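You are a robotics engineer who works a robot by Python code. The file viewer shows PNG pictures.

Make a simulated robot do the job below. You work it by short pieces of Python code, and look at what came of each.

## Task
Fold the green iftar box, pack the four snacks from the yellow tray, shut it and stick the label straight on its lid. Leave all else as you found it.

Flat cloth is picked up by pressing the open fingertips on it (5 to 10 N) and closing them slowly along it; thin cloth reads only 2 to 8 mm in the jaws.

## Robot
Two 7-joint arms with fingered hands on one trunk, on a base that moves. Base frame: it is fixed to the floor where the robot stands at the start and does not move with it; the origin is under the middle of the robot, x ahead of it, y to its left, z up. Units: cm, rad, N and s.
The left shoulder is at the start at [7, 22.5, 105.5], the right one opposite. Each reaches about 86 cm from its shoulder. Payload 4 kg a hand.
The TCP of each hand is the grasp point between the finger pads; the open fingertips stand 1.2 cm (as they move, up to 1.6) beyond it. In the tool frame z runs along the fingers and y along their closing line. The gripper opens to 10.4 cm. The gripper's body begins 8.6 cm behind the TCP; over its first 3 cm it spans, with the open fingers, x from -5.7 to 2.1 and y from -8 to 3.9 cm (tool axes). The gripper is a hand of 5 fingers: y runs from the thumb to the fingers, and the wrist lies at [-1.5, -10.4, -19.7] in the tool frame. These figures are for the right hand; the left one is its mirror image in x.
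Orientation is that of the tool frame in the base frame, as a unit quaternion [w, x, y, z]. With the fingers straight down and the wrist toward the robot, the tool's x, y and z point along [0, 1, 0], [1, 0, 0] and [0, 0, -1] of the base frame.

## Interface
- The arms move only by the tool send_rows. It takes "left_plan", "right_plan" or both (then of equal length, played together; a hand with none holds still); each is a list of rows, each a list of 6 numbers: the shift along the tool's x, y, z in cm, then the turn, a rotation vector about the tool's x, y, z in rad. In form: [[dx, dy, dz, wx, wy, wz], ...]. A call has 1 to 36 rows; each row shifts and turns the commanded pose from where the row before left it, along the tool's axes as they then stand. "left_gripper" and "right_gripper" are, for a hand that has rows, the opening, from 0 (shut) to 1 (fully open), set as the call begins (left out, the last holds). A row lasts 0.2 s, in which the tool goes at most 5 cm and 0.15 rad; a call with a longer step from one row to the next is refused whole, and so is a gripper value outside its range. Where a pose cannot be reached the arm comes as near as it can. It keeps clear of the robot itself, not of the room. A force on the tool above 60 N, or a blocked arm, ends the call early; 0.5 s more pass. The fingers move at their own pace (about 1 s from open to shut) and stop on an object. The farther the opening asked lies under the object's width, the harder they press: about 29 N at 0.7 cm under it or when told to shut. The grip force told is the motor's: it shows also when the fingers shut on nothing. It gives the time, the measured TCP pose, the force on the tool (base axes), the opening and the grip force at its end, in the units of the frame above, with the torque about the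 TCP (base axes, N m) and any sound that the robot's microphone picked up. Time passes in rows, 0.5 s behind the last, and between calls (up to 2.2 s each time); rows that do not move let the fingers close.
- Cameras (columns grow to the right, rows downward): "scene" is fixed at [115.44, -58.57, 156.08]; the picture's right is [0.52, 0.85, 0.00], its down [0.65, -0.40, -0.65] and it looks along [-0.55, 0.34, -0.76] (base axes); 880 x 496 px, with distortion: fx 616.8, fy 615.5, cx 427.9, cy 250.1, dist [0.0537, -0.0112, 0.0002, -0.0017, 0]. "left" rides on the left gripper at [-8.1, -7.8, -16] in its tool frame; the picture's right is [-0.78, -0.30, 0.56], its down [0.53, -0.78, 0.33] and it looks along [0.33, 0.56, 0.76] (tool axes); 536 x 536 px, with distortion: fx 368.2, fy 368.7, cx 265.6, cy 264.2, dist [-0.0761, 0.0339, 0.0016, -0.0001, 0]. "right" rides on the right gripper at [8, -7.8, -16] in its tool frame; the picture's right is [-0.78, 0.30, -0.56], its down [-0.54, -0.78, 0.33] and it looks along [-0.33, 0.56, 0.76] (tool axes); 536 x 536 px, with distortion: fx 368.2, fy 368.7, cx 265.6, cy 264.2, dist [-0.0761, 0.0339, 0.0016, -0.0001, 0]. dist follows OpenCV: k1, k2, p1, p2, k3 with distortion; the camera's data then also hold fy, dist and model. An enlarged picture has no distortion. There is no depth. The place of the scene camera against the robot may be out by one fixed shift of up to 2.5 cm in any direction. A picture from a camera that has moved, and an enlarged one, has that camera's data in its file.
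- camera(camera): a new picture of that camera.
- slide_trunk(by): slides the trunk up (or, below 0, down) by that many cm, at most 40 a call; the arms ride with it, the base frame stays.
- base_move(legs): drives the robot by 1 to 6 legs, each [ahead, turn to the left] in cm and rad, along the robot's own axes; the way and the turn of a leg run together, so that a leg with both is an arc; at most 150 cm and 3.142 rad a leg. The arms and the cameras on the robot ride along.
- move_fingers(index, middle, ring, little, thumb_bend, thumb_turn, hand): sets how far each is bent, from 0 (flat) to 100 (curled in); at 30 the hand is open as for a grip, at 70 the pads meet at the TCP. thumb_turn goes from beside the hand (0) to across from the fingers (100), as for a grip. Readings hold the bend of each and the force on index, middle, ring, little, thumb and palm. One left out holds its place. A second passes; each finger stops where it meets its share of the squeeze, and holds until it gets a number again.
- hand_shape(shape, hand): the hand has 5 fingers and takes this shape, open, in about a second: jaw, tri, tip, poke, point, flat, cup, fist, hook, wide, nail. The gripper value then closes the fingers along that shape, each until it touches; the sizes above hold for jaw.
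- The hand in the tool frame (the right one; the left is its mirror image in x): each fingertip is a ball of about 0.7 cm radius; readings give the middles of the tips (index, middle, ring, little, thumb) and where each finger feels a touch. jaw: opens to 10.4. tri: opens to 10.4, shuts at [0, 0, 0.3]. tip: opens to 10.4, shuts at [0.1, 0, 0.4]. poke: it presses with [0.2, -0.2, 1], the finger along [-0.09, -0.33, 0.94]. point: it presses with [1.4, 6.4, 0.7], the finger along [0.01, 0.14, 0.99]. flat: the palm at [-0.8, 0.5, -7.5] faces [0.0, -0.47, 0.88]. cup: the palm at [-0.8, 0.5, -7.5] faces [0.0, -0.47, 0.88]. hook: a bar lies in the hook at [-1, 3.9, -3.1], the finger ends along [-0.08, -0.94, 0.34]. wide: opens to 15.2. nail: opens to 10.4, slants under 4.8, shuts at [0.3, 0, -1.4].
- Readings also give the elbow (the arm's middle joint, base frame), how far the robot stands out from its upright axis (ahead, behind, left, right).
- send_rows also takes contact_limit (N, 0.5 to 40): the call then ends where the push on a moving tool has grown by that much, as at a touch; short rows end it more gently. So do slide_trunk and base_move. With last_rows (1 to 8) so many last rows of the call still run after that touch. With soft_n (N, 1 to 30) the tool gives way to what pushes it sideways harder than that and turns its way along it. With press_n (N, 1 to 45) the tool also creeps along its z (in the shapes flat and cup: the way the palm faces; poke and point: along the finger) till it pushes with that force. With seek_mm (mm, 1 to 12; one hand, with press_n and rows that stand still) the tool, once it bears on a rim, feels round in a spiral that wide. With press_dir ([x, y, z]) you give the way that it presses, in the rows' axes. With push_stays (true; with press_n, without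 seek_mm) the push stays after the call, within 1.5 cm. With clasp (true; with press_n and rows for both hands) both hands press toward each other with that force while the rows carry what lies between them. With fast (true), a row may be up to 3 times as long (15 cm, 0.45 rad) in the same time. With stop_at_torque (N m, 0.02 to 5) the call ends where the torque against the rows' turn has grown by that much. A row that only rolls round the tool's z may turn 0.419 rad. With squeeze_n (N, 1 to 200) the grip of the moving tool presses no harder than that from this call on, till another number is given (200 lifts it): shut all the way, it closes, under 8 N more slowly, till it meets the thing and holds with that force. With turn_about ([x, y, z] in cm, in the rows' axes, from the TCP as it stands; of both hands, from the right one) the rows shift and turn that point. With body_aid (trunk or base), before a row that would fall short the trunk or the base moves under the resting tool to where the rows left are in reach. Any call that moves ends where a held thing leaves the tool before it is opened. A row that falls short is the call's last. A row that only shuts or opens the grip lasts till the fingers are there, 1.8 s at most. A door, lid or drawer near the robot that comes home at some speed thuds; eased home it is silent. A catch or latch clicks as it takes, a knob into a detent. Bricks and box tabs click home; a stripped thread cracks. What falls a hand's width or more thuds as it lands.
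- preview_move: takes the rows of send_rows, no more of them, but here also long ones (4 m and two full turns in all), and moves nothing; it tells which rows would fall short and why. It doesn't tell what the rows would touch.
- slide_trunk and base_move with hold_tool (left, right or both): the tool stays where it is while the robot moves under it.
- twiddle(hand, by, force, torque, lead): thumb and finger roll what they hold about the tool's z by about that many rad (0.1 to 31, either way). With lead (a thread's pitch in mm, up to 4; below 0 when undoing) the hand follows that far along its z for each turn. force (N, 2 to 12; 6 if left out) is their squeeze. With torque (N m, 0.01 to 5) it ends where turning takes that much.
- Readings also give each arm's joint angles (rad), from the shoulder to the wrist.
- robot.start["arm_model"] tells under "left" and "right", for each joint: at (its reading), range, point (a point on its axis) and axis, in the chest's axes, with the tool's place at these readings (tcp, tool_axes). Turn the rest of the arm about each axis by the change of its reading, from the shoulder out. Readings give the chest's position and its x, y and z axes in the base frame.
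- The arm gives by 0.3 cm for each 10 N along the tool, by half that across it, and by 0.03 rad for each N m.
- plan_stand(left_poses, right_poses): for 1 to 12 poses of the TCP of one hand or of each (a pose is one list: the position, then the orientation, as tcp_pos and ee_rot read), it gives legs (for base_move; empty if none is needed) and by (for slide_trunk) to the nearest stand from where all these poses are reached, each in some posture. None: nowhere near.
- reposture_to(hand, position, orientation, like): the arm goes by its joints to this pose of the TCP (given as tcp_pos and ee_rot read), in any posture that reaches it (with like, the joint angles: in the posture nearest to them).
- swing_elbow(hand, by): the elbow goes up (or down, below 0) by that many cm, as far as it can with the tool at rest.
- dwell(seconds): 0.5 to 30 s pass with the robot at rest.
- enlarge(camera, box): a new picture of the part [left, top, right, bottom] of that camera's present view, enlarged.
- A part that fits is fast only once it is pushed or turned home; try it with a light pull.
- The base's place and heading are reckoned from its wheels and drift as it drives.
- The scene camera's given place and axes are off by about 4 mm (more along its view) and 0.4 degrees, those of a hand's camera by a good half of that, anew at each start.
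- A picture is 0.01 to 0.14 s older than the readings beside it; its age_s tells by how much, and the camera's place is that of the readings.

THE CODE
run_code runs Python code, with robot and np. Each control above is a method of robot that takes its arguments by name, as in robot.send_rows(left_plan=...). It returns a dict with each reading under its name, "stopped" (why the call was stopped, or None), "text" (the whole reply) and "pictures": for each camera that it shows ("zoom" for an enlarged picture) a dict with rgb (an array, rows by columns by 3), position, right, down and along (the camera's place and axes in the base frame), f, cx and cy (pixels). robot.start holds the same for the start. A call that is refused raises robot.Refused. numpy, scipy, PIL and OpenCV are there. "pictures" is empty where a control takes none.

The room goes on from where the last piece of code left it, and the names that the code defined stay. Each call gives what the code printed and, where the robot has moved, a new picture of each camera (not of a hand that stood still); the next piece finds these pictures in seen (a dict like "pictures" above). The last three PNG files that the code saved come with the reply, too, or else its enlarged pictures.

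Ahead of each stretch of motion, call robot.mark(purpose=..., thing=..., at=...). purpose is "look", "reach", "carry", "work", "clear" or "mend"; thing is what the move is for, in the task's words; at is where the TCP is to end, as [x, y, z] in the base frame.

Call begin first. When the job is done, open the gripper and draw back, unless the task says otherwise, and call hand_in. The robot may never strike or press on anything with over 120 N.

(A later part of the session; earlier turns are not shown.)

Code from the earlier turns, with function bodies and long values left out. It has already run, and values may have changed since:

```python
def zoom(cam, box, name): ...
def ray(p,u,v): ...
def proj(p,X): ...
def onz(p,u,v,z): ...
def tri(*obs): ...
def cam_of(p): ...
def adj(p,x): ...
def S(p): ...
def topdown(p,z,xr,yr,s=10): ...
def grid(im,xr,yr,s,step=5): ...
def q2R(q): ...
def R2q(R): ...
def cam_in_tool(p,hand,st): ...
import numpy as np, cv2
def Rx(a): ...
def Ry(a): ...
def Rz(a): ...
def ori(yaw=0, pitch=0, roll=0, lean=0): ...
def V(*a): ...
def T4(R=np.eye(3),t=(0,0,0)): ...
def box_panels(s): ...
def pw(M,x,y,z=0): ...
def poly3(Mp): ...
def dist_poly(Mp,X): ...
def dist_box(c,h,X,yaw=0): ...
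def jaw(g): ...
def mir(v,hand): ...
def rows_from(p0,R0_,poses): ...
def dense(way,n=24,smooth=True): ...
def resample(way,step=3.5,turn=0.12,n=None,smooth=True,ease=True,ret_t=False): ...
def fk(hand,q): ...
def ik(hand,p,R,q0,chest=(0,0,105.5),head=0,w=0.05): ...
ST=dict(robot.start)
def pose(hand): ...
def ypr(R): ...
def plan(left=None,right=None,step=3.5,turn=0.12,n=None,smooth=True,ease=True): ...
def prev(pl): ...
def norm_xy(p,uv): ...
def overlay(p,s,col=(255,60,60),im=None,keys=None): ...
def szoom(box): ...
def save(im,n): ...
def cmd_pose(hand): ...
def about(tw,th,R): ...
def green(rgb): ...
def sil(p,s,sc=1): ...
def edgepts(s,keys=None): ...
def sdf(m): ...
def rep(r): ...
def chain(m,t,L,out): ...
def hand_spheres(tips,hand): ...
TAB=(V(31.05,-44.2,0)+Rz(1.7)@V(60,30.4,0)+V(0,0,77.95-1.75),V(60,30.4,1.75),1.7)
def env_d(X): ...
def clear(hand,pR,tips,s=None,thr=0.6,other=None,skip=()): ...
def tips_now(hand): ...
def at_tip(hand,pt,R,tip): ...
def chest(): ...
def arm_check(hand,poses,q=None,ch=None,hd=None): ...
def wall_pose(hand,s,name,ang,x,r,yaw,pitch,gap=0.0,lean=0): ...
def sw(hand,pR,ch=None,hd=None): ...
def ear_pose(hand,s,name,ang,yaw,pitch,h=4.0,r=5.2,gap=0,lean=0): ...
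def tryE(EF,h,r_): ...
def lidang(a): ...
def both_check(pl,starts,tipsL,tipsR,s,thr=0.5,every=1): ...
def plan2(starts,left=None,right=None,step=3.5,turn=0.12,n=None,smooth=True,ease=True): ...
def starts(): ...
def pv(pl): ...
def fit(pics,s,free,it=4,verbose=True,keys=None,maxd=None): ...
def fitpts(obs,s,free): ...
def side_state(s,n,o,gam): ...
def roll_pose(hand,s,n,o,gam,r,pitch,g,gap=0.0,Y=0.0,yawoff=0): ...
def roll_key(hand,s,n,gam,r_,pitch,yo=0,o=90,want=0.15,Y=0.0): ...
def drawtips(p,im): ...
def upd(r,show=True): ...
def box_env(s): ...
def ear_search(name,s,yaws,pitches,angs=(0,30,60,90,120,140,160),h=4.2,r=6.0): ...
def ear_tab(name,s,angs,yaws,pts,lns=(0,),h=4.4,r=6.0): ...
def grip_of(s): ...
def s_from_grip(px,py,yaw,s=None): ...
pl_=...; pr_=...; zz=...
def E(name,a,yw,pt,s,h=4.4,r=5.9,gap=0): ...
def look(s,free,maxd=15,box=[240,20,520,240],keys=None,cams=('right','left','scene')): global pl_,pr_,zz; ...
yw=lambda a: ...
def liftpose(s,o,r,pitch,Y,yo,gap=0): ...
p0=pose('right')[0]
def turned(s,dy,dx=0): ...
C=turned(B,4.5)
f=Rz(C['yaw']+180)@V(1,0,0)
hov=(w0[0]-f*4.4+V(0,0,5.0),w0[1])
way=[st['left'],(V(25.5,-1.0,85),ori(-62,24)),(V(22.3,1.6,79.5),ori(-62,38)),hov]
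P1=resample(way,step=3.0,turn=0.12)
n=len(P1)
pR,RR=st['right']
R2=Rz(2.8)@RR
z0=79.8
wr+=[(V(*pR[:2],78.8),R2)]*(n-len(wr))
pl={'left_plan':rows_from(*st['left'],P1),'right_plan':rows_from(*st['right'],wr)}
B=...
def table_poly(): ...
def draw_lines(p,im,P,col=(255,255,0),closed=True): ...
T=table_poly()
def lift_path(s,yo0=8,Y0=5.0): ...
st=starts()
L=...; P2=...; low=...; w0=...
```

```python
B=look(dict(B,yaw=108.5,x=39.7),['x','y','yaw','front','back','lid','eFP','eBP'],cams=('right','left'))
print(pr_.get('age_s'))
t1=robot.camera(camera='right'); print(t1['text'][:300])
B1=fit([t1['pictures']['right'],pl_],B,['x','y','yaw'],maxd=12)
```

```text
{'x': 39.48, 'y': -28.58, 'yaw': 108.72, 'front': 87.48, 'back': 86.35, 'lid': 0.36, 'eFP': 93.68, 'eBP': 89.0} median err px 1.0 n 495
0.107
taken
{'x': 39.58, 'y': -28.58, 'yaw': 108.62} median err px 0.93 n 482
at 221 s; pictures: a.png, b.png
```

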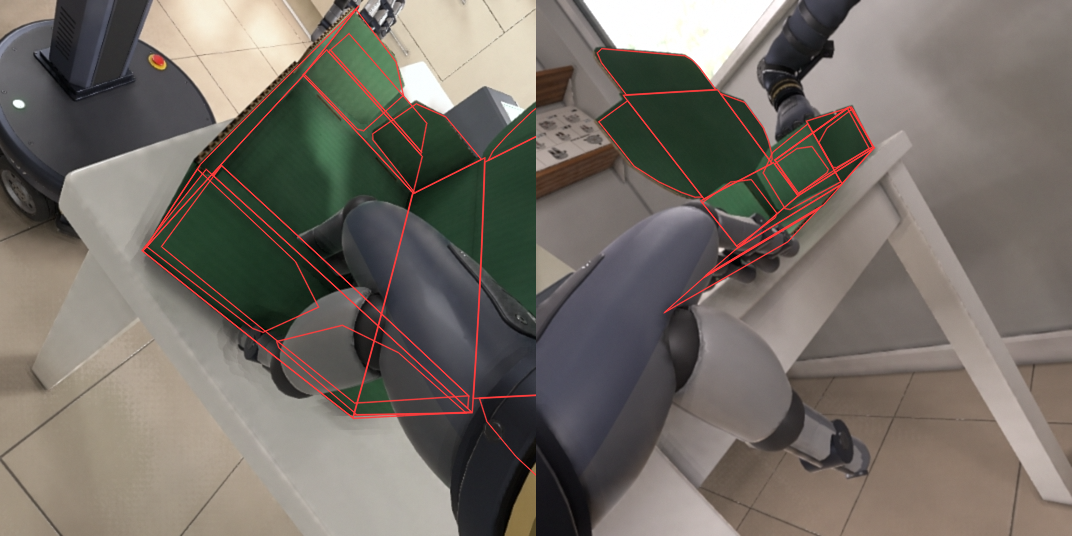

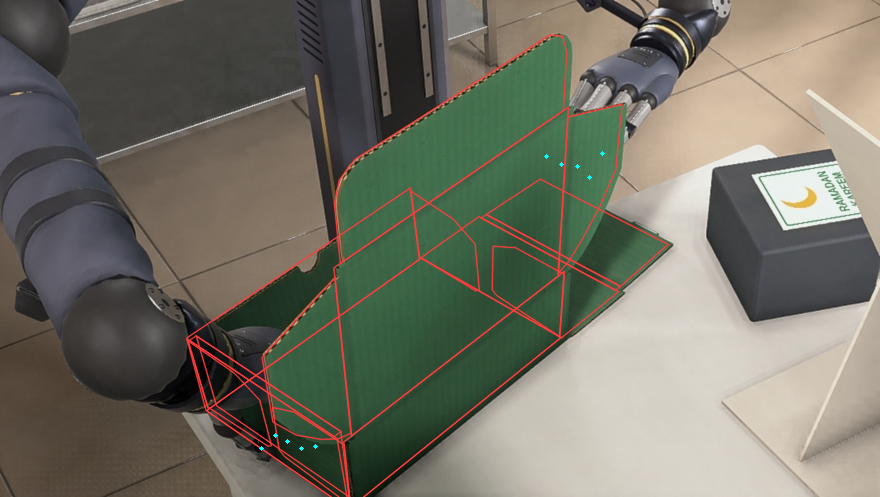

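```python
B=look(B,['x','y','z','yaw','ry','front','back','lid','eFP','eBP','oP'],cams=('right','left','scene'))
B0=dict(B,z=78.15,ry=0,oP=0); B0=fit([pr_,pl_],B0,['x','y','yaw'],maxd=12)
low,w0,L=lift_path(B0,12,5.6)
st=starts()
P2=resample([st['left'],low,w0],step=2.0)
print([min([v for k,v in clear('left',w,jaw(1),s,3).items() if 'table' in k]+[3]) for w,s in [(w,B0) for w in P2]+L],[min([v for k,v in clear('left',w,jaw(1),s,3).items() if 'iP' in k]+[3]) for w,s in [(w,B0) for w in P2]+L])
pl={'left_plan':rows_from(*st['left'],P2+[w for w,t in L[:6]])}
ok=pv(pl)
```

```text
{'x': 39.94, 'y': -28.38, 'z': 78.21, 'yaw': 108.75, 'ry': 0.22, 'front': 84.54, 'back': 91.39, 'lid': -5.91, 'eFP': 95.57, 'eBP': 75.98, 'oP': 1.27} median err px 0.68 n 754
{'x': 39.77, 'y': -28.39, 'yaw': 108.17} median err px 0.93 n 472
[3, 2.7, 1.7, 1.0, 0.9, 1.0, 1.6, 3, 3, 3, 3, 3, 3, 3] [2.0, 1.8, 1.9, 1.0, 0.4, 0.1, 0.1, 0.1, 0.1, 0.1, 0.1, 0.1, 0.1, 0.1]
preview: every row is in reach
at 227 s; pictures: scene, a.png, b.png
```

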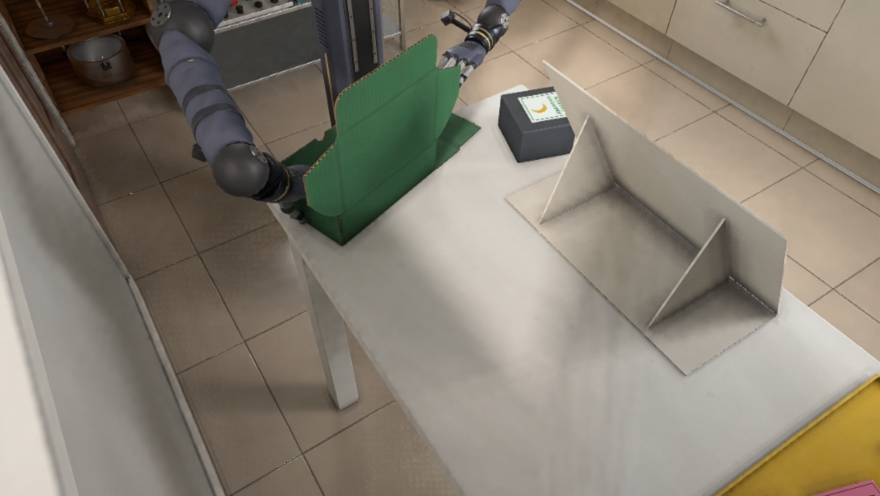

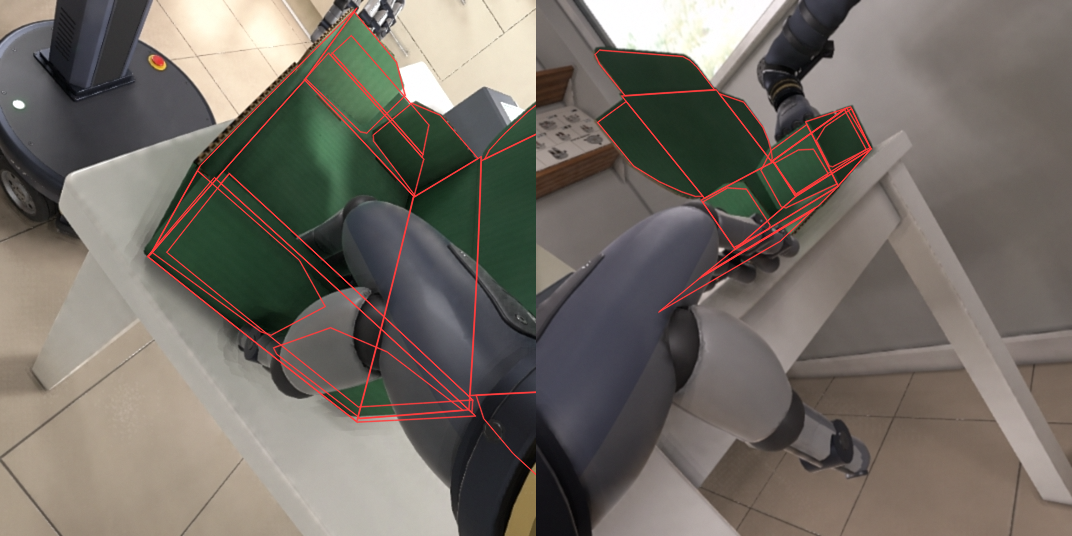

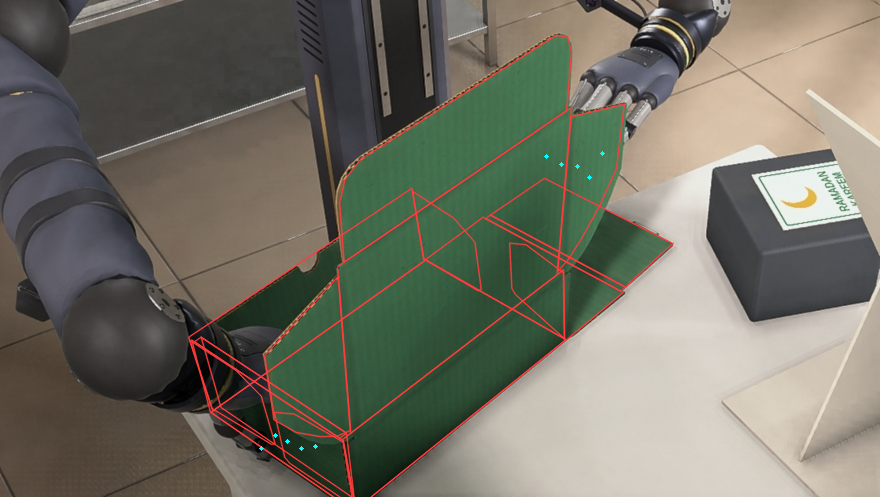

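```python
B=dict(B0,front=87,back=88.5,lid=-2,eFP=89,eBP=85,yaw=108.6,x=39.65)
robot.mark(purpose='work',thing='raise the far side wall of the iftar box',at=[float(v) for v in L[5][0][0]])
upd(robot.send_rows(**pl)); print(ST['left_tcp_pos'],ST['left_force'],ST['left_finger forces'])
B=look(dict(B,oP=57),['x','y','yaw','ry','oP','tP'],cams=('right','left','scene'),maxd=25)
```

```text
t 230.0 stopped: None
  right [42.69, -40.36, 79.54] ypl [116.8   1.1   0.7] F [-0.6, -1.5, 13.9] w 0.72 ff [33.4, 4.0, 2.6, 0.0, 26.4, 0.0] elb [18.37, -46.41, 103.17] q [0.49, 0.949, -0.396, 1.077, 1.595, -1.796, -2.037]
  >> left_touch: [-, [1.07, 7.3, -1.23], -, -, -] | right_touch: [[0.59, 0.9, 0.71], [-1.07, 0.44, 0.37], [-2.59, 0.13, -0.1], -, [-0.08, -0.38, 0.08]]
[28.7, -5.33, 84.99] [-0.7, 0.9, -0.8] [0.0, 1.2, 0.1, 0.0, 0.0, 0.1]
{'x': 39.31, 'y': -28.87, 'yaw': 109.83, 'ry': 1.76, 'oP': 65.4, 'tP': -13.28} median err px 4.11 n 665
at 231 s; pictures: scene, left, a.png, b.png
```

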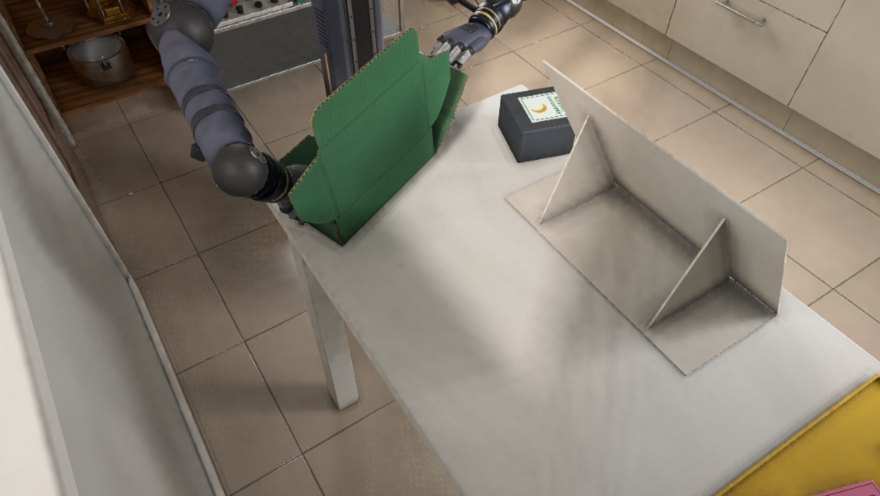

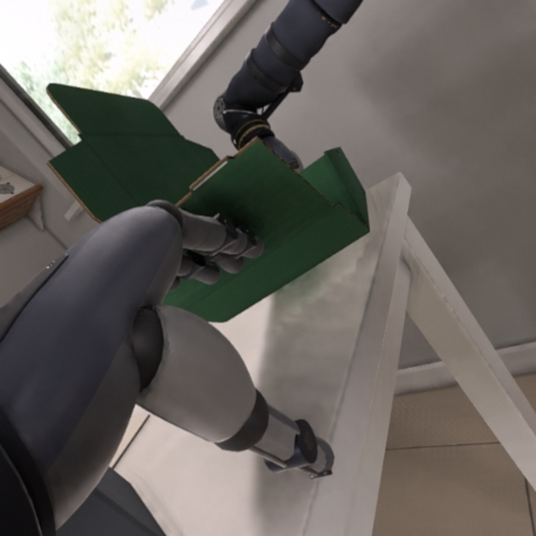

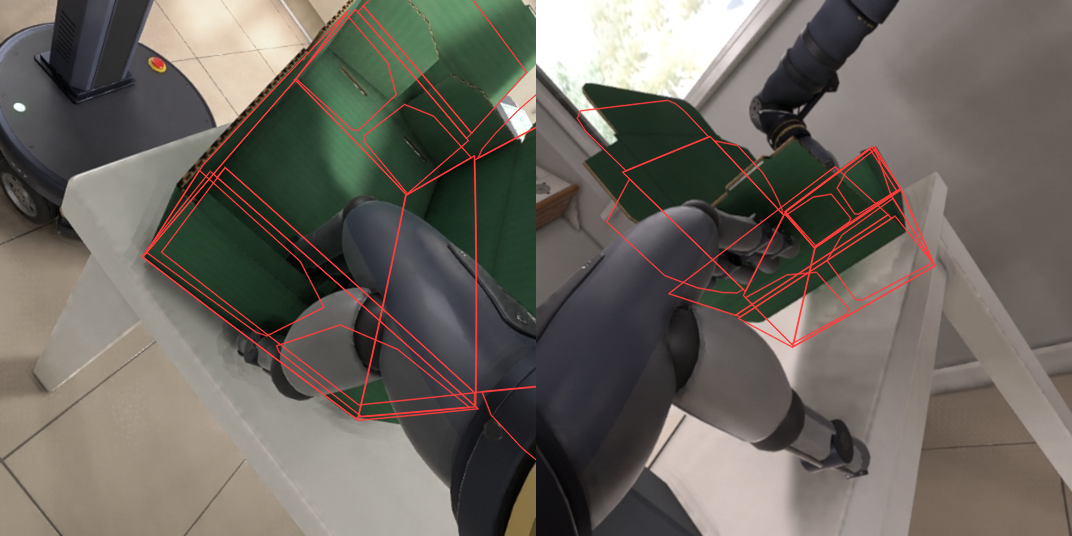

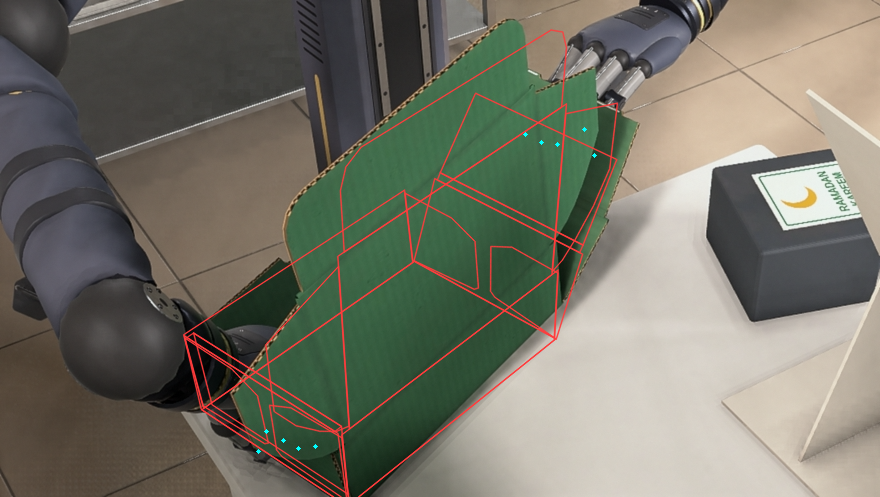

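```python
def tilt_state(s,tilt,yaw,px=44.0,py=-39.9,**k):
    R=Rz(yaw)@Ry(-tilt); c=V(px,py,78.15)+R@V(12.15,0,0); return dict(s,x=c[0],y=c[1],z=c[2],yaw=yaw,ry=-tilt,rx=0,**k)
s0=tilt_state(B,9,105,43.6,-39.9,oP=42,tP=0,iP=0)
s1=fit([pr_,pl_,zz],s0,['x','y','z','yaw','ry','oP'],maxd=30)
s1=fit([pr_,pl_,zz],s1,['x','y','z','yaw','ry','rx','oP','tP','lid'],maxd=10)
save(np.hstack([overlay(pr_,s1),overlay(pl_,s1)]),'a'); save(drawtips(zz,overlay(zz,s1)),'b')
M=box_panels(s1)['iP'][0]; p,R=pose('left'); print(((np.array(ST['left_fingertips'])@R.T+p-M[:3,3])@M[:3,:3]).round(1))
print(pw(box_panels(s1)['base'][0],-12.15,0),pw(box_panels(s1)['base'][0],12.15,0))
```

```text
{'x': 39.68, 'y': -28.62, 'z': 79.91, 'yaw': 109.45, 'ry': -8.78, 'oP': 38.51} median err px 1.14 n 754
{'x': 39.66, 'y': -28.62, 'z': 79.91, 'yaw': 109.6, 'ry': -8.8, 'rx': 0.2, 'oP': 32.52, 'tP': 12.23, 'lid': -1.66} median err px 1.04 n 690
[[ -2.9   2.5  -1.5]
 [ -1.3   2.4  -1.7]
 [  0.3   2.9  -1.6]
 [  1.9   4.8  -1.9]
 [ -2.8   2.4 -13.3]]
[ 43.69 -39.93  78.05] [ 35.64 -17.3   81.77]
at 231 s; pictures: a.png, b.png
```

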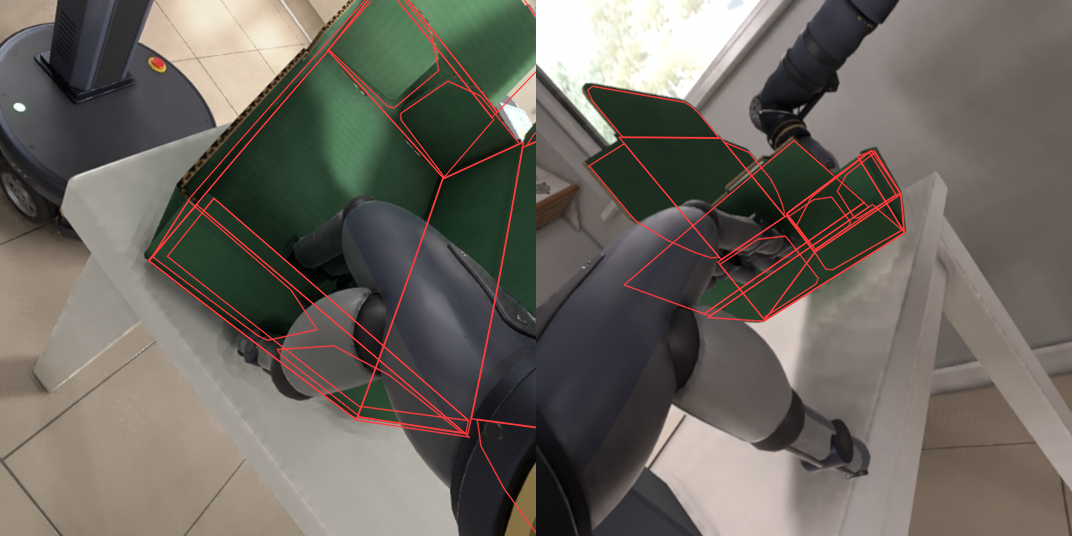

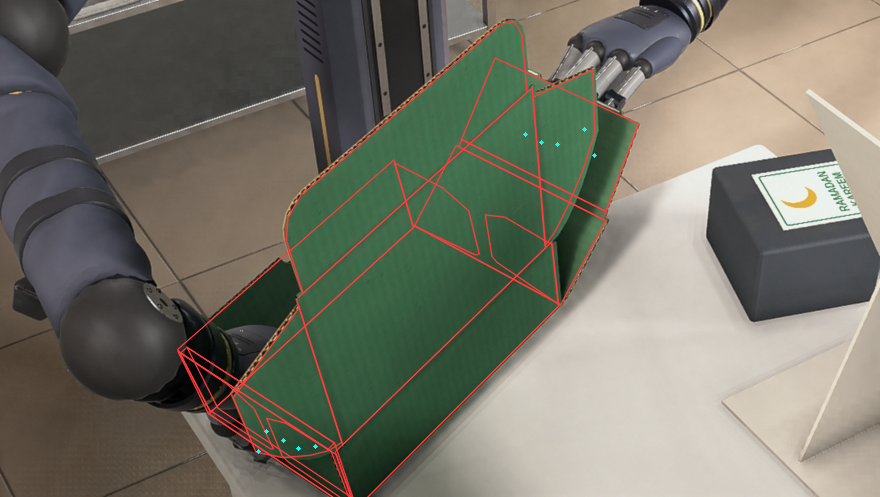

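```python
B=tilt_state(s1,0,109.6,43.7,-39.93,tP=0,iP=0)
st=starts()
W=[liftpose(B,o,r,pt,Y,yo)[0] for o,r,pt,Y,yo in((68,4.8,35,1.2,3),(78,4.8,32,0,0),(88,5.0,29,-0.3,0))]
P=resample([st['left']]+W,step=1.7,turn=0.08)
print(len(P),[w[0].round(1) for w in P])
pl={'left_plan':rows_from(*st['left'],P)}
if pv(pl):
    robot.mark(purpose='work',thing='raise the far side wall of the iftar box',at=[float(v) for v in P[-1][0]])
    upd(robot.send_rows(**pl)); print(ST['left_tcp_pos'],ST['left_force'],ST['left_finger forces'])
    s1=look(tilt_state(B,3,109.6,43.7,-39.93,oP=72,tP=12),['x','y','z','yaw','ry','oP','tP'],cams=('right','left','scene'),maxd=30)
```

```text
6 [array([28.7, -5.9, 85.5]), array([29.2, -7.2, 86.4]), array([30.3, -8.1, 87.2]), array([31.5, -8.9, 87.8]), array([ 32.2, -10.2,  88.5]), array([ 32.5, -10.9,  88.7])]
preview: every row is in reach
t 235.6 stopped: None
  right [42.76, -40.13, 79.45] ypl [116.7   0.9   0.5] F [0.2, -0.2, 14.8] w 0.71 ff [39.0, 3.4, 2.1, 0.0, 27.8, 0.0] elb [18.37, -46.41, 103.17] q [0.49, 0.951, -0.396, 1.08, 1.595, -1.792, -2.033]
  >> left_touch: [[-0.98, 6.43, 0.73], [1.09, 6.6, 0.8], -, -, -] | right_touch: [[0.76, 0.75, 0.52], [-0.98, 0.48, 0.26], [-2.66, 0.25, -0.13], -, [0.1, -0.36, 0.09]]
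[32.46, -10.92, 88.77] [-0.5, 0.7, 0.3] [0.3, 0.8, 0.0, 0.0, 0.0, 0.1]
{'x': 39.45, 'y': -28.54, 'z': 79.21, 'yaw': 109.68, 'ry': -6.39, 'oP': 75.89, 'tP': 12.2} median err px 1.32 n 750
at 237 s; pictures: scene, left, a.png, b.png
```

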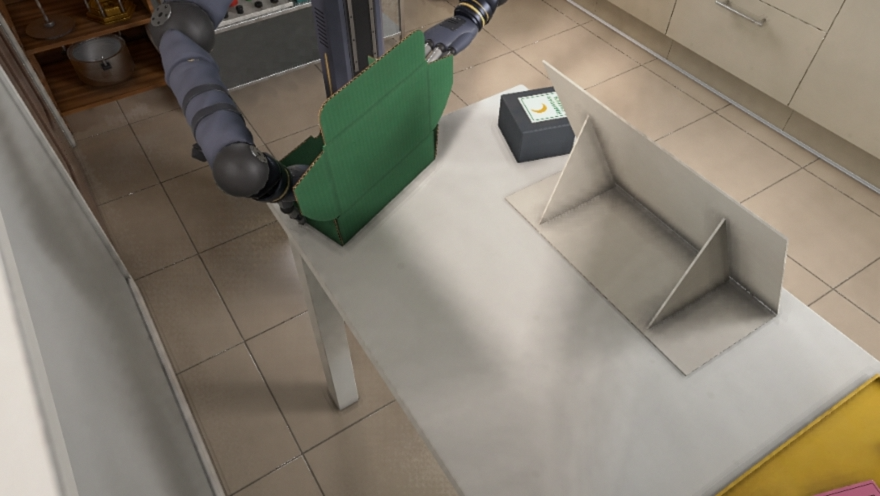

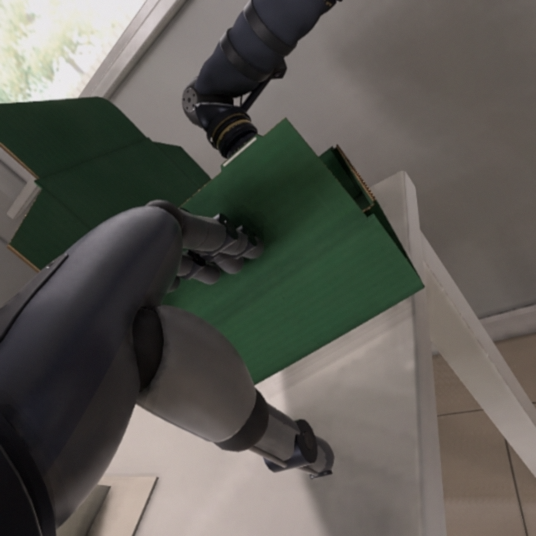

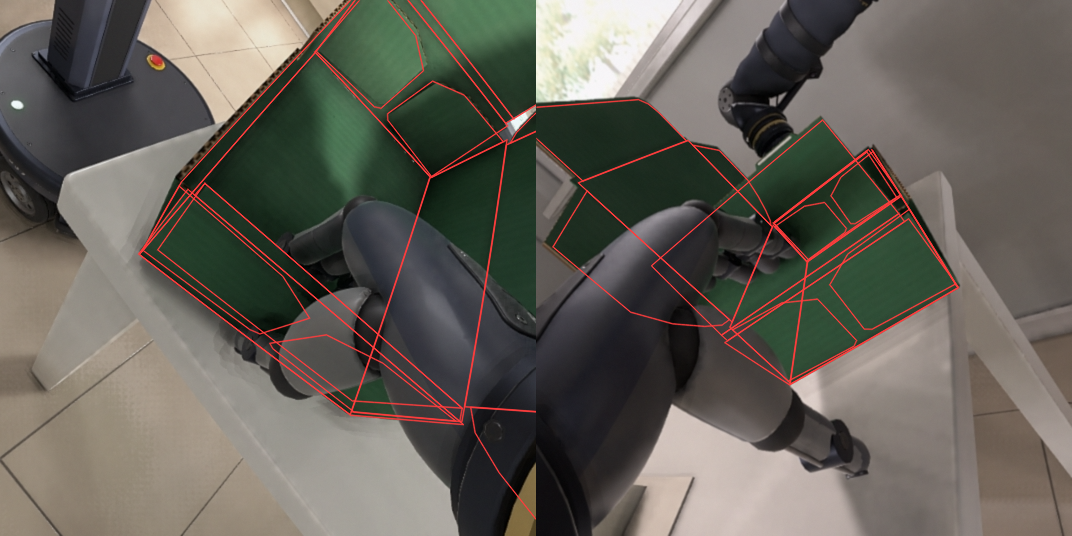

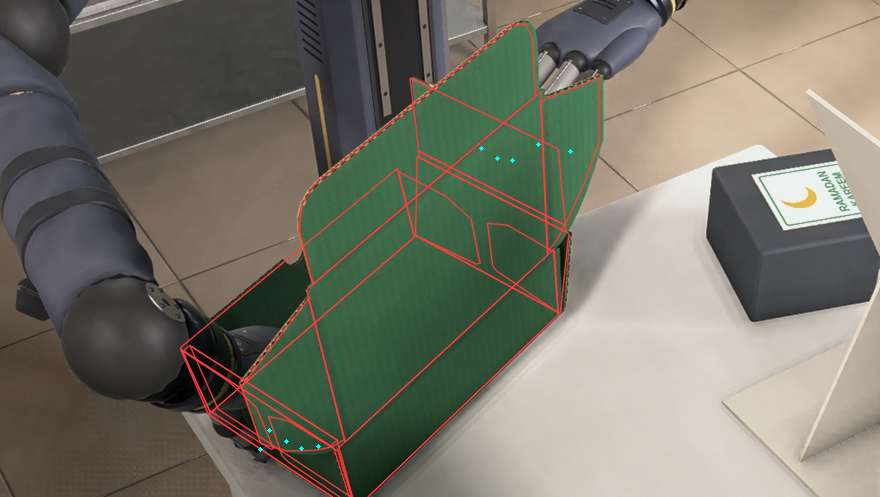

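```python
B=tilt_state(s1,0,109.6,43.65,-39.9,tP=0,iP=0,eFP=90,eBP=90)
for gam,rs,pts in((30,(5.2,),(28,22)),(60,(5.2,5.6),(24,16)),(90,(5.4,5.8),(18,10,2)),(120,(5.4,5.8),(12,4,-4)),(146,(5.4,5.8),(8,2,-4)),(166,(5.4,5.7),(4,0,-4))):
    for r_ in rs:
        for pt in pts:
            w,t,tp,g=roll_key('left',B,'P',gam,r_,pt,Y=0.3,o=89)
            c=clear('left',w,tp,t,1.0,('right',pose('right'),np.array(ST['right_fingertips'])))
            Mb=box_panels(B)['base'][0]
            print(gam,r_,pt,'g',round(g,2),'tcp box',((w[0]-Mb[:3,3])@Mb[:3,:3]).round(1),dict(list(c.items())[:7]))
```

```text
30 5.2 28 g 0.0 tcp box [11.4  0.8 13.2] {'middle/iP': 0.1, 'index_tip/iP': 0.3, 'middle_tip/iP': 0.3, 'ring/iP': 0.4, 'index/iP': 0.5, 'ring_tip/iP': 0.6}
30 5.2 22 g 0.0 tcp box [11.5  0.8 13.4] {'middle/iP': 0.1, 'ring/iP': 0.4, 'index_tip/iP': 0.5, 'middle_tip/iP': 0.5, 'index/iP': 0.6, 'ring_tip/iP': 0.7}
60 5.2 24 g 0.0 tcp box [ 8.8  0.8 11.6] {'index_tip/iP': 0.1, 'middle_tip/iP': 0.1, 'thumb_tip/iP': 0.4, 'middle/iP': 0.4, 'ring_tip/iP': 0.5, 'index/iP': 0.6, 'ring/iP': 0.7}
60 5.2 16 g 0.0 tcp box [ 8.8  0.8 11.7] {'index_tip/iP': 0.1, 'middle_tip/iP': 0.1, 'middle/iP': 0.3, 'ring_tip/iP': 0.4, 'index/iP': 0.5, 'ring/iP': 0.6, 'thumb_tip/iP': 0.6}
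60 5.6 24 g 0.0 tcp box [ 8.4  0.8 11.8] {'index_tip/iP': 0.1, 'middle_tip/iP': 0.1, 'thumb_tip/iP': 0.4, 'middle/iP': 0.4, 'ring_tip/iP': 0.5, 'index/iP': 0.6, 'ring/iP': 0.7}
60 5.6 16 g 0.0 tcp box [ 8.4  0.8 11.9] {'index_tip/iP': 0.1, 'middle_tip/iP': 0.1, 'middle/iP': 0.3, 'ring_tip/iP': 0.4, 'index/iP': 0.5, 'ring/iP': 0.6, 'thumb_tip/iP': 0.6}
90 5.4 18 g 0.54 tcp box [9.9 0.8 8.2] {'index_tip/iP': 0.1, 'middle_tip/iP': 0.1, 'thumb_tip/oP': 0.2, 'thumb_tip/tP': 0.3, 'ring_tip/iP': 0.5, 'thumb/oP': 0.7, 'thumb/tP': 0.7}
90 5.4 10 g 0.0 tcp box [7.2 0.8 9.2] {'thumb_tip/iP': -0.1, 'index_tip/iP': 0.1, 'middle_tip/iP': 0.1, 'ring_tip/iP': 0.5, 'thumb/iP': 0.5, 'middle/iP': 0.6, 'index/iP': 0.7}
90 5.4 2 g 0.0 tcp box [7.2 0.8 9.3] {'index_tip/iP': 0.1, 'middle_tip/iP': 0.1, 'thumb_tip/iP': 0.2, 'ring_tip/iP': 0.5, 'middle/iP': 0.5, 'index/iP': 0.6, 'ring/iP': 0.8}
90 5.8 18 g 0.58 tcp box [9.7 0.8 8.2] {'index_tip/iP': 0.1, 'middle_tip/iP': 0.1, 'thumb_tip/oP': 0.2, 'thumb_tip/tP': 0.4, 'ring_tip/iP': 0.5, 'thumb/oP': 0.6, 'thumb/tP': 0.6}
90 5.8 10 g 0.0 tcp box [6.8 0.8 9.2] {'thumb_tip/iP': -0.1, 'index_tip/iP': 0.1, 'middle_tip/iP': 0.1, 'ring_tip/iP': 0.5, 'thumb/iP': 0.5, 'middle/iP': 0.6, 'index/iP': 0.7}
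90 5.8 2 g 0.0 tcp box [6.8 0.8 9.3] {'index_tip/iP': 0.1, 'middle_tip/iP': 0.1, 'thumb_tip/iP': 0.2, 'ring_tip/iP': 0.5, 'middle/iP': 0.5, 'index/iP': 0.6, 'ring/iP': 0.8}
120 5.4 12 g 0.51 tcp box [9.9 0.8 5.7] {'index_tip/iP': 0.1, 'middle_tip/iP': 0.1, 'thumb_tip/oP': 0.2, 'ring_tip/iP': 0.4, 'thumb_tip/eFP': 0.5, 'thumb/oP': 0.6, 'index/iP': 0.8}
120 5.4 4 g 0.5 tcp box [9.9 0.8 6.2] {'index_tip/iP': 0.1, 'middle_tip/iP': 0.1, 'thumb_tip/oP': 0.2, 'thumb_tip/eFP': 0.5, 'thumb/oP': 0.5, 'ring_tip/iP': 0.5, 'thumb/tP': 0.8}
120 5.4 -4 g 0.51 tcp box [9.9 0.8 6.6] {'index_tip/iP': 0.1, 'middle_tip/iP': 0.1, 'thumb_tip/oP': 0.2, 'thumb/oP': 0.4, 'thumb/tP': 0.4, 'thumb_tip/tP': 0.5, 'ring_tip/iP': 0.5}
120 5.8 12 g 0.54 tcp box [9.8 0.8 5.5] {'index_tip/iP': 0.1, 'middle_tip/iP': 0.1, 'thumb_tip/oP': 0.2, 'ring_tip/iP': 0.4, 'thumb_tip/eFP': 0.5, 'thumb/oP': 0.6, 'index/iP': 0.8}
120 5.8 4 g 0.53 tcp box [9.7 0.8 6. ] {'index_tip/iP': 0.1, 'middle_tip/iP': 0.1, 'thumb_tip/oP': 0.2, 'thumb_tip/eFP': 0.5, 'thumb/oP': 0.5, 'ring_tip/iP': 0.5, 'thumb/eFP': 0.8}
120 5.8 -4 g 0.54 tcp box [9.7 0.8 6.5] {'index_tip/iP': 0.1, 'middle_tip/iP': 0.1, 'thumb_tip/oP': 0.2, 'thumb/oP': 0.4, 'thumb/tP': 0.4, 'ring_tip/iP': 0.5, 'thumb_tip/eFP': 0.6}
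146 5.4 8 g 0.38 tcp box [10.5  0.8  3.8] {'index_tip/iP': 0.1, 'middle_tip/iP': 0.1, 'thumb_tip/oP': 0.2, 'thumb_tip/eFP': 0.4, 'ring_tip/iP': 0.4, 'thumb/oP': 0.6, 'index/iP': 0.7}
146 5.4 2 g 0.38 tcp box [10.5  0.8  4.1] {'index_tip/iP': 0.1, 'middle_tip/iP': 0.1, 'thumb_tip/oP': 0.2, 'ring_tip/iP': 0.4, 'thumb_tip/eFP': 0.5, 'thumb/oP': 0.5, 'index/iP': 0.7}
146 5.4 -4 g 0.38 tcp box [10.5  0.8  4.4] {'index_tip/iP': 0.1, 'middle_tip/iP': 0.1, 'thumb_tip/oP': 0.2, 'thumb_tip/eFP': 0.4, 'thumb/oP': 0.4, 'ring_tip/iP': 0.4, 'thumb/eFP': 0.7}
146 5.8 8 g 0.4 tcp box [10.4  0.8  3.5] {'index_tip/iP': 0.1, 'middle_tip/iP': 0.1, 'thumb_tip/oP': 0.2, 'thumb_tip/eFP': 0.4, 'ring_tip/iP': 0.4, 'thumb/oP': 0.6, 'index/iP': 0.7}
146 5.8 2 g 0.4 tcp box [10.4  0.8  3.8] {'index_tip/iP': 0.1, 'middle_tip/iP': 0.1, 'thumb_tip/oP': 0.2, 'thumb_tip/eFP': 0.4, 'ring_tip/iP': 0.4, 'thumb/oP': 0.5, 'index/iP': 0.7}
146 5.8 -4 g 0.4 tcp box [10.3  0.8  4.1] {'index_tip/iP': 0.1, 'middle_tip/iP': 0.1, 'thumb_tip/oP': 0.2, 'thumb_tip/eFP': 0.4, 'thumb/oP': 0.4, 'ring_tip/iP': 0.4, 'thumb/eFP': 0.7}
166 5.4 4 g 0.22 tcp box [11.3  0.8  2.9] {'index_tip/iP': 0.1, 'middle_tip/iP': 0.1, 'thumb_tip/oP': 0.2, 'ring_tip/iP': 0.3, 'thumb_tip/eFP': 0.4, 'thumb/oP': 0.6, 'index/iP': 0.6}
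166 5.4 0 g 0.22 tcp box [11.2  0.8  3. ] {'index_tip/iP': 0.1, 'middle_tip/iP': 0.1, 'thumb_tip/oP': 0.2, 'ring_tip/iP': 0.3, 'thumb_tip/eFP': 0.4, 'thumb/oP': 0.5, 'index/iP': 0.7}
166 5.4 -4 g 0.23 tcp box [11.2  0.8  3.1] {'index_tip/iP': 0.1, 'middle_tip/iP': 0.1, 'thumb_tip/oP': 0.2, 'ring_tip/iP': 0.3, 'thumb_tip/eFP': 0.4, 'thumb/oP': 0.5, 'index/iP': 0.7}
166 5.7 4 g 0.23 tcp box [11.2  0.8  2.6] {'index_tip/iP': 0.1, 'middle_tip/iP': 0.1, 'thumb_tip/oP': 0.2, 'ring_tip/iP': 0.3, 'thumb_tip/eFP': 0.4, 'thumb/oP': 0.6, 'index/iP': 0.6}
166 5.7 0 g 0.23 tcp box [11.2  0.8  2.7] {'index_tip/iP': 0.1, 'middle_tip/iP': 0.1, 'thumb_tip/oP': 0.2, 'ring_tip/iP': 0.3, 'thumb_tip/eFP': 0.4, 'thumb/oP': 0.6, 'index/iP': 0.7}
166 5.7 -4 g 0.23 tcp box [11.2  0.8  2.8] {'index_tip/iP': 0.1, 'middle_tip/iP': 0.1, 'thumb_tip/oP': 0.2, 'ring_tip/iP': 0.3, 'thumb_tip/eFP': 0.4, 'thumb/oP': 0.5, 'thumb/eFP': 0.7}
at 237 s; pictures: none, as the robot has not moved
```

```python
st=starts(); g=0.7
K=[roll_pose('left',B,'P',89,gam,r_,pt,g,Y=0.3) for gam,r_,pt in((20,5.3,28),(45,5.4,25),(70,5.4,22),(90,5.4,18),(105,5.4,15))]
P=resample([st['left']]+[k[0] for k in K],step=1.6,turn=0.08,ease=False)
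print(len(P),[w[0].round(1) for w in P])
for w,t,tp in K: print(dict(list(clear('left',w,tp,t,1.5,('right',pose('right'),np.array(ST['right_fingertips']))).items())[:12]))
pl={'left_plan':rows_from(*st['left'],P)}
robot.mark(purpose='work',thing='roll the far side wall over the ears',at=[float(v) for v in P[-1][0]])
upd(robot.send_rows(**pl,left_gripper=g,squeeze_n=10)); print(ST['left_tcp_pos'],ST['left_force'],ST['left_finger forces'])
s1=look(side_state(tilt_state(B,1,109.6,43.7,-39.93),'P',89,105),['x','y','z','yaw','ry','oP'],cams=('right','left','scene'),maxd=20)
```

```text
8 [array([ 32.9, -12.2,  89.3]), array([ 33.4, -13.5,  89.8]), array([ 33.8, -14.8,  89.9]), array([ 34.3, -16.1,  89.5]), array([ 34.7, -17.2,  88.7]), array([ 35. , -18.1,  87.6]), array([ 35.2, -18.6,  86.3]), array([ 35.2, -18.7,  84.9])]
{'index_tip/iP': 0.1, 'middle_tip/iP': 0.1, 'middle/iP': 0.1, 'ring_tip/iP': 0.3, 'ring/iP': 0.4, 'index/iP': 0.4}
{'index_tip/iP': 0.1, 'middle_tip/iP': 0.1, 'ring_tip/iP': 0.4, 'middle/iP': 0.4, 'index/iP': 0.6, 'ring/iP': 0.8}
{'index_tip/iP': 0.1, 'middle_tip/iP': 0.1, 'ring_tip/iP': 0.5, 'middle/iP': 0.7, 'index/iP': 0.8, 'ring/iP': 1.1}
{'index_tip/iP': 0.1, 'middle_tip/iP': 0.1, 'ring_tip/iP': 0.5, 'index/iP': 0.8, 'middle/iP': 0.8, 'ring/iP': 1.2}
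{'index_tip/iP': 0.1, 'middle_tip/iP': 0.1, 'ring_tip/iP': 0.5, 'index/iP': 0.8, 'middle/iP': 0.9, 'ring/iP': 1.2}
t 241.4 stopped: None
  right [42.81, -40.17, 79.49] ypl [116.7   0.7   0.2] F [0.4, -0.8, 12.4] w 0.68 ff [22.9, 7.0, 3.2, 0.2, 29.9, 0.0] elb [18.37, -46.41, 103.17] q [0.487, 0.949, -0.396, 1.08, 1.593, -1.787, -2.039]
  >> left_touch: [-, [1.18, 4.54, 1.22], -, -, -] | right_touch: [[1.03, 0.93, 0.42], [-1.02, 0.64, 0.64], [-2.61, 0.43, -0.16], -, [0.15, -0.18, 0.14]]
[35.09, -18.69, 84.96] [-0.7, 0.9, 1.7] [0.2, 1.6, 0.0, 0.0, 0.1, 0.0]
{'x': 39.37, 'y': -28.58, 'z': 77.61, 'yaw': 109.54, 'ry': 1.88, 'oP': 85.89} median err px 1.48 n 659
at 241 s; pictures: scene, left, a.png, b.png
```

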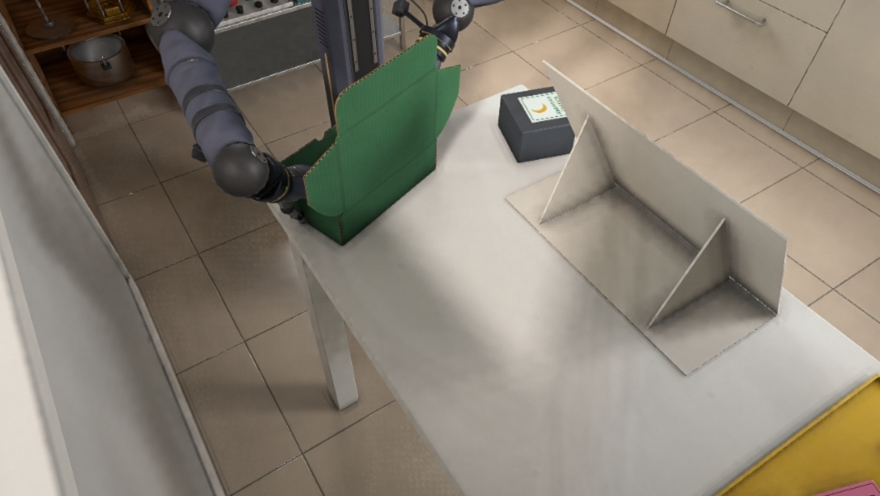

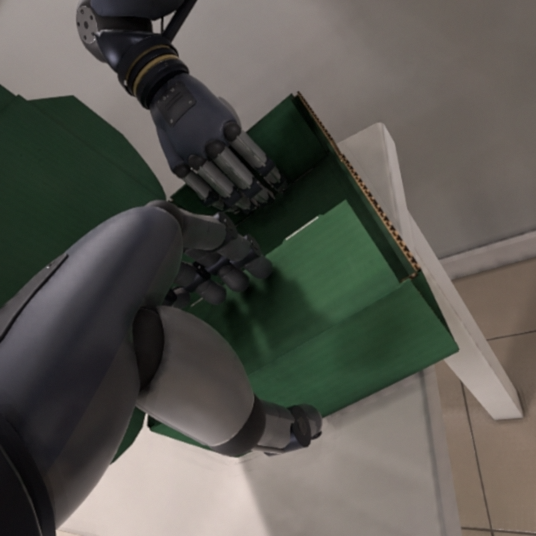

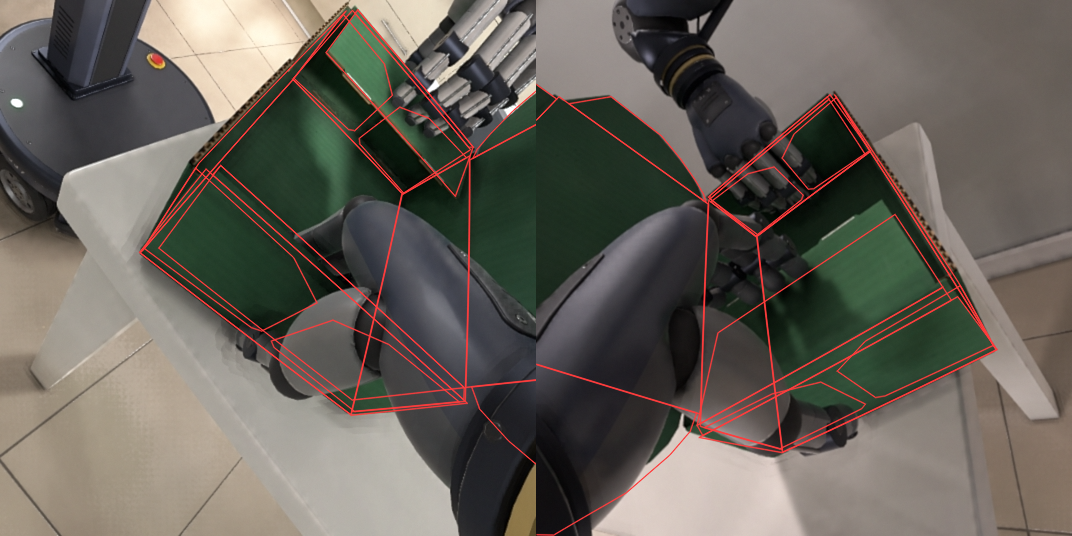

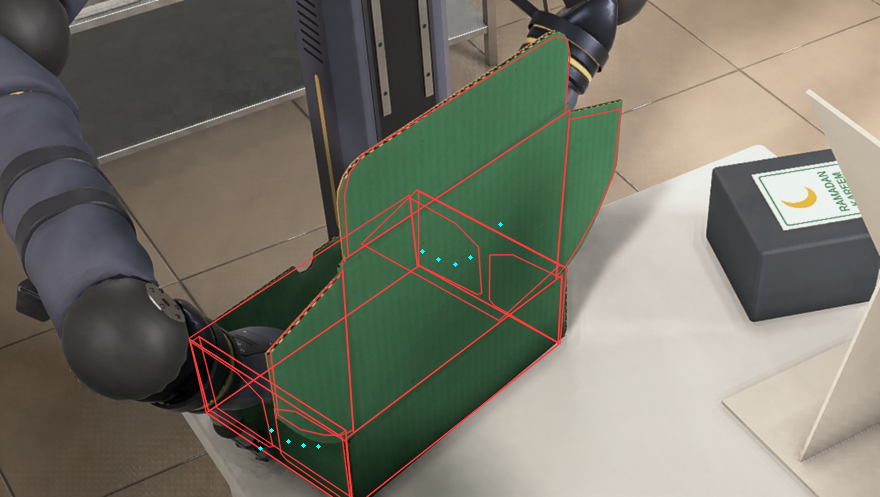

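```python
s1=dict(s1,z=78.15,ry=0,rx=0)
s1=fit([pl_],s1,['x','y','yaw','oP','front'],maxd=15)
z=zoom('left',[280,170,480,370],'tmp'); a=np.uint8(255*(z['rgb']/255.)**0.6)
z2=zoom('right',[290,0,510,220],'tmp'); b=np.uint8(255*(z2['rgb']/255.)**0.6)
save(np.hstack([a,overlay(z,s1,im=a.copy())]),'a'); save(np.hstack([b,overlay(z2,s1,im=b.copy())]),'b'); save(overlay(pl_,s1),'c')
```

```text
{'x': 39.16, 'y': -28.13, 'yaw': 110.01, 'oP': 88.7, 'front': 88.53} median err px 0.51 n 271
tmp (536, 536, 3) 957.7 -37.6 253.3
tmp (536, 536, 3) 848.1 -55.1 637.8
at 241 s; pictures: a.png, b.png, c.png
```

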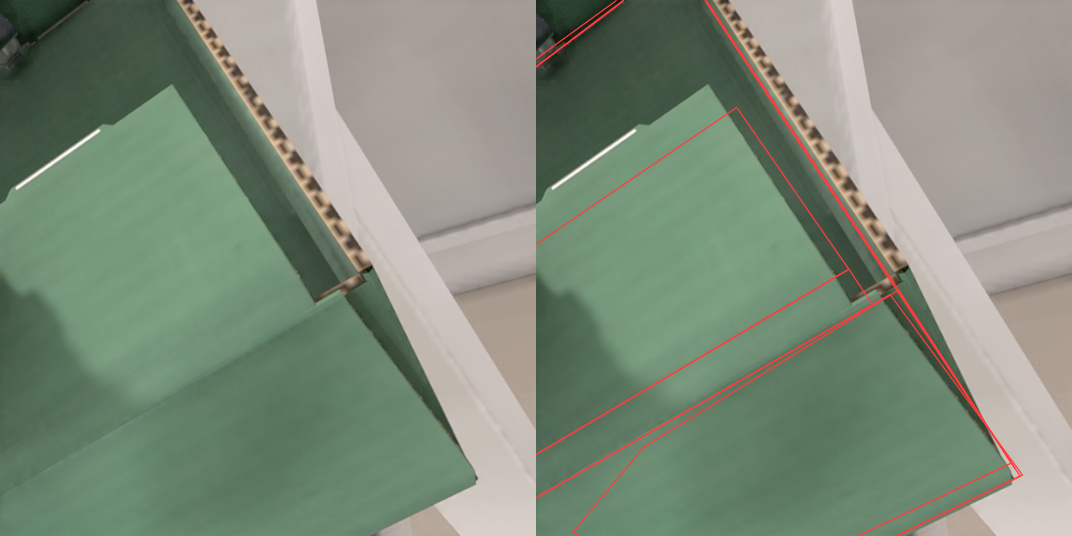

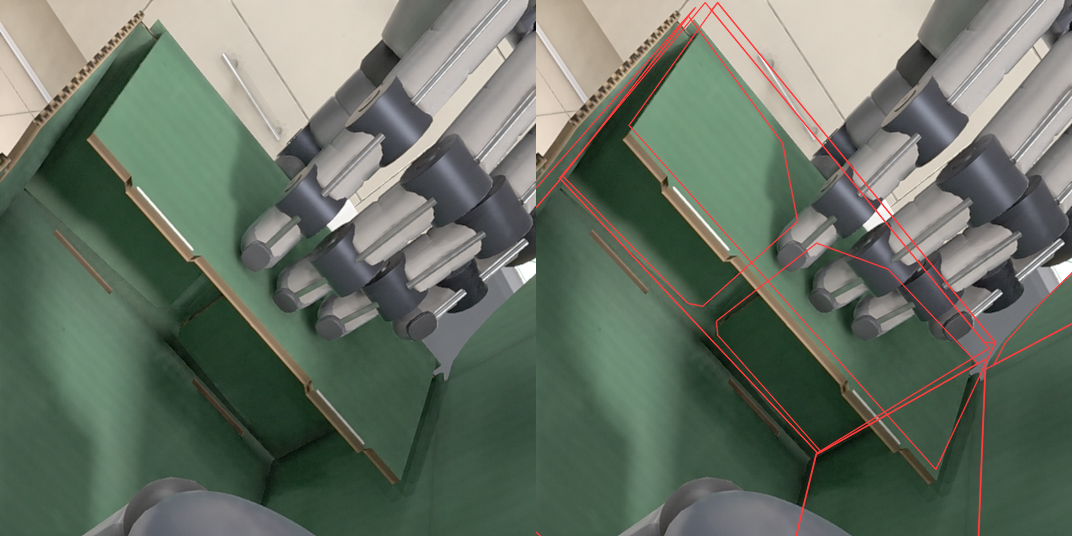

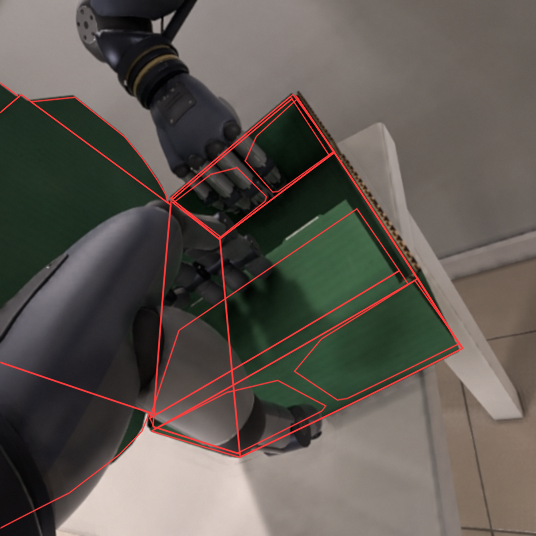

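```python
B=dict(s1,x=39.2,y=-28.25)
cur=cmd_pose('left')
for gam,r_,pt in((125,5.5,10),(146,5.5,5),(164,5.6,2)):
    w,t,tp,g=roll_key('left',B,'P',gam,r_,pt,Y=0.3,o=89.5)
    P=resample([cur,w],n=2,ease=False)
    r=robot.send_rows(left_plan=rows_from(*cur,P),left_gripper=float(g),squeeze_n=10,contact_limit=12); upd(r,False)
    print(gam,round(g,2),w[0].round(1),r['stopped'],ST['left_tcp_pos'],ST['left_force'],ST['left_finger forces'],ST['left_gripper_width'])
    if r['stopped']: break
    cur=w
s1=look(side_state(B,'P',89.5,gam),[])
z2=zoom('right',[290,0,510,220],'tmp'); b=np.uint8(255*(z2['rgb']/255.)**0.6)
z=zoom('left',[250,170,480,400],'tmp'); a=np.uint8(255*(z['rgb']/255.)**0.6); save(np.hstack([a,b]),'c')
```

```text
125 0.5 [ 35.  -19.2  83.4] None [35.02, -19.36, 83.56] [-0.4, -0.4, 2.1] [1.6, 0.9, 0.0, 0.0, 1.2, 0.0] 5.1
146 0.38 [ 34.9 -18.7  82. ] None [34.76, -18.81, 82.28] [-0.5, -0.1, 3.5] [2.4, 0.1, 0.3, 0.1, 2.6, 0.0] 4.2
164 0.25 [ 34.6 -18.1  81. ] None [34.63, -17.94, 81.22] [-0.2, 3.0, 3.6] [4.0, 0.3, 0.0, 0.0, 5.9, 0.1] 2.83
tmp (536, 536, 3) 848.1 -55.1 637.8
tmp (536, 536, 3) 834.4 35.6 220.0
at 245 s; pictures: scene, left, b.png, tmp.png, c.png
```

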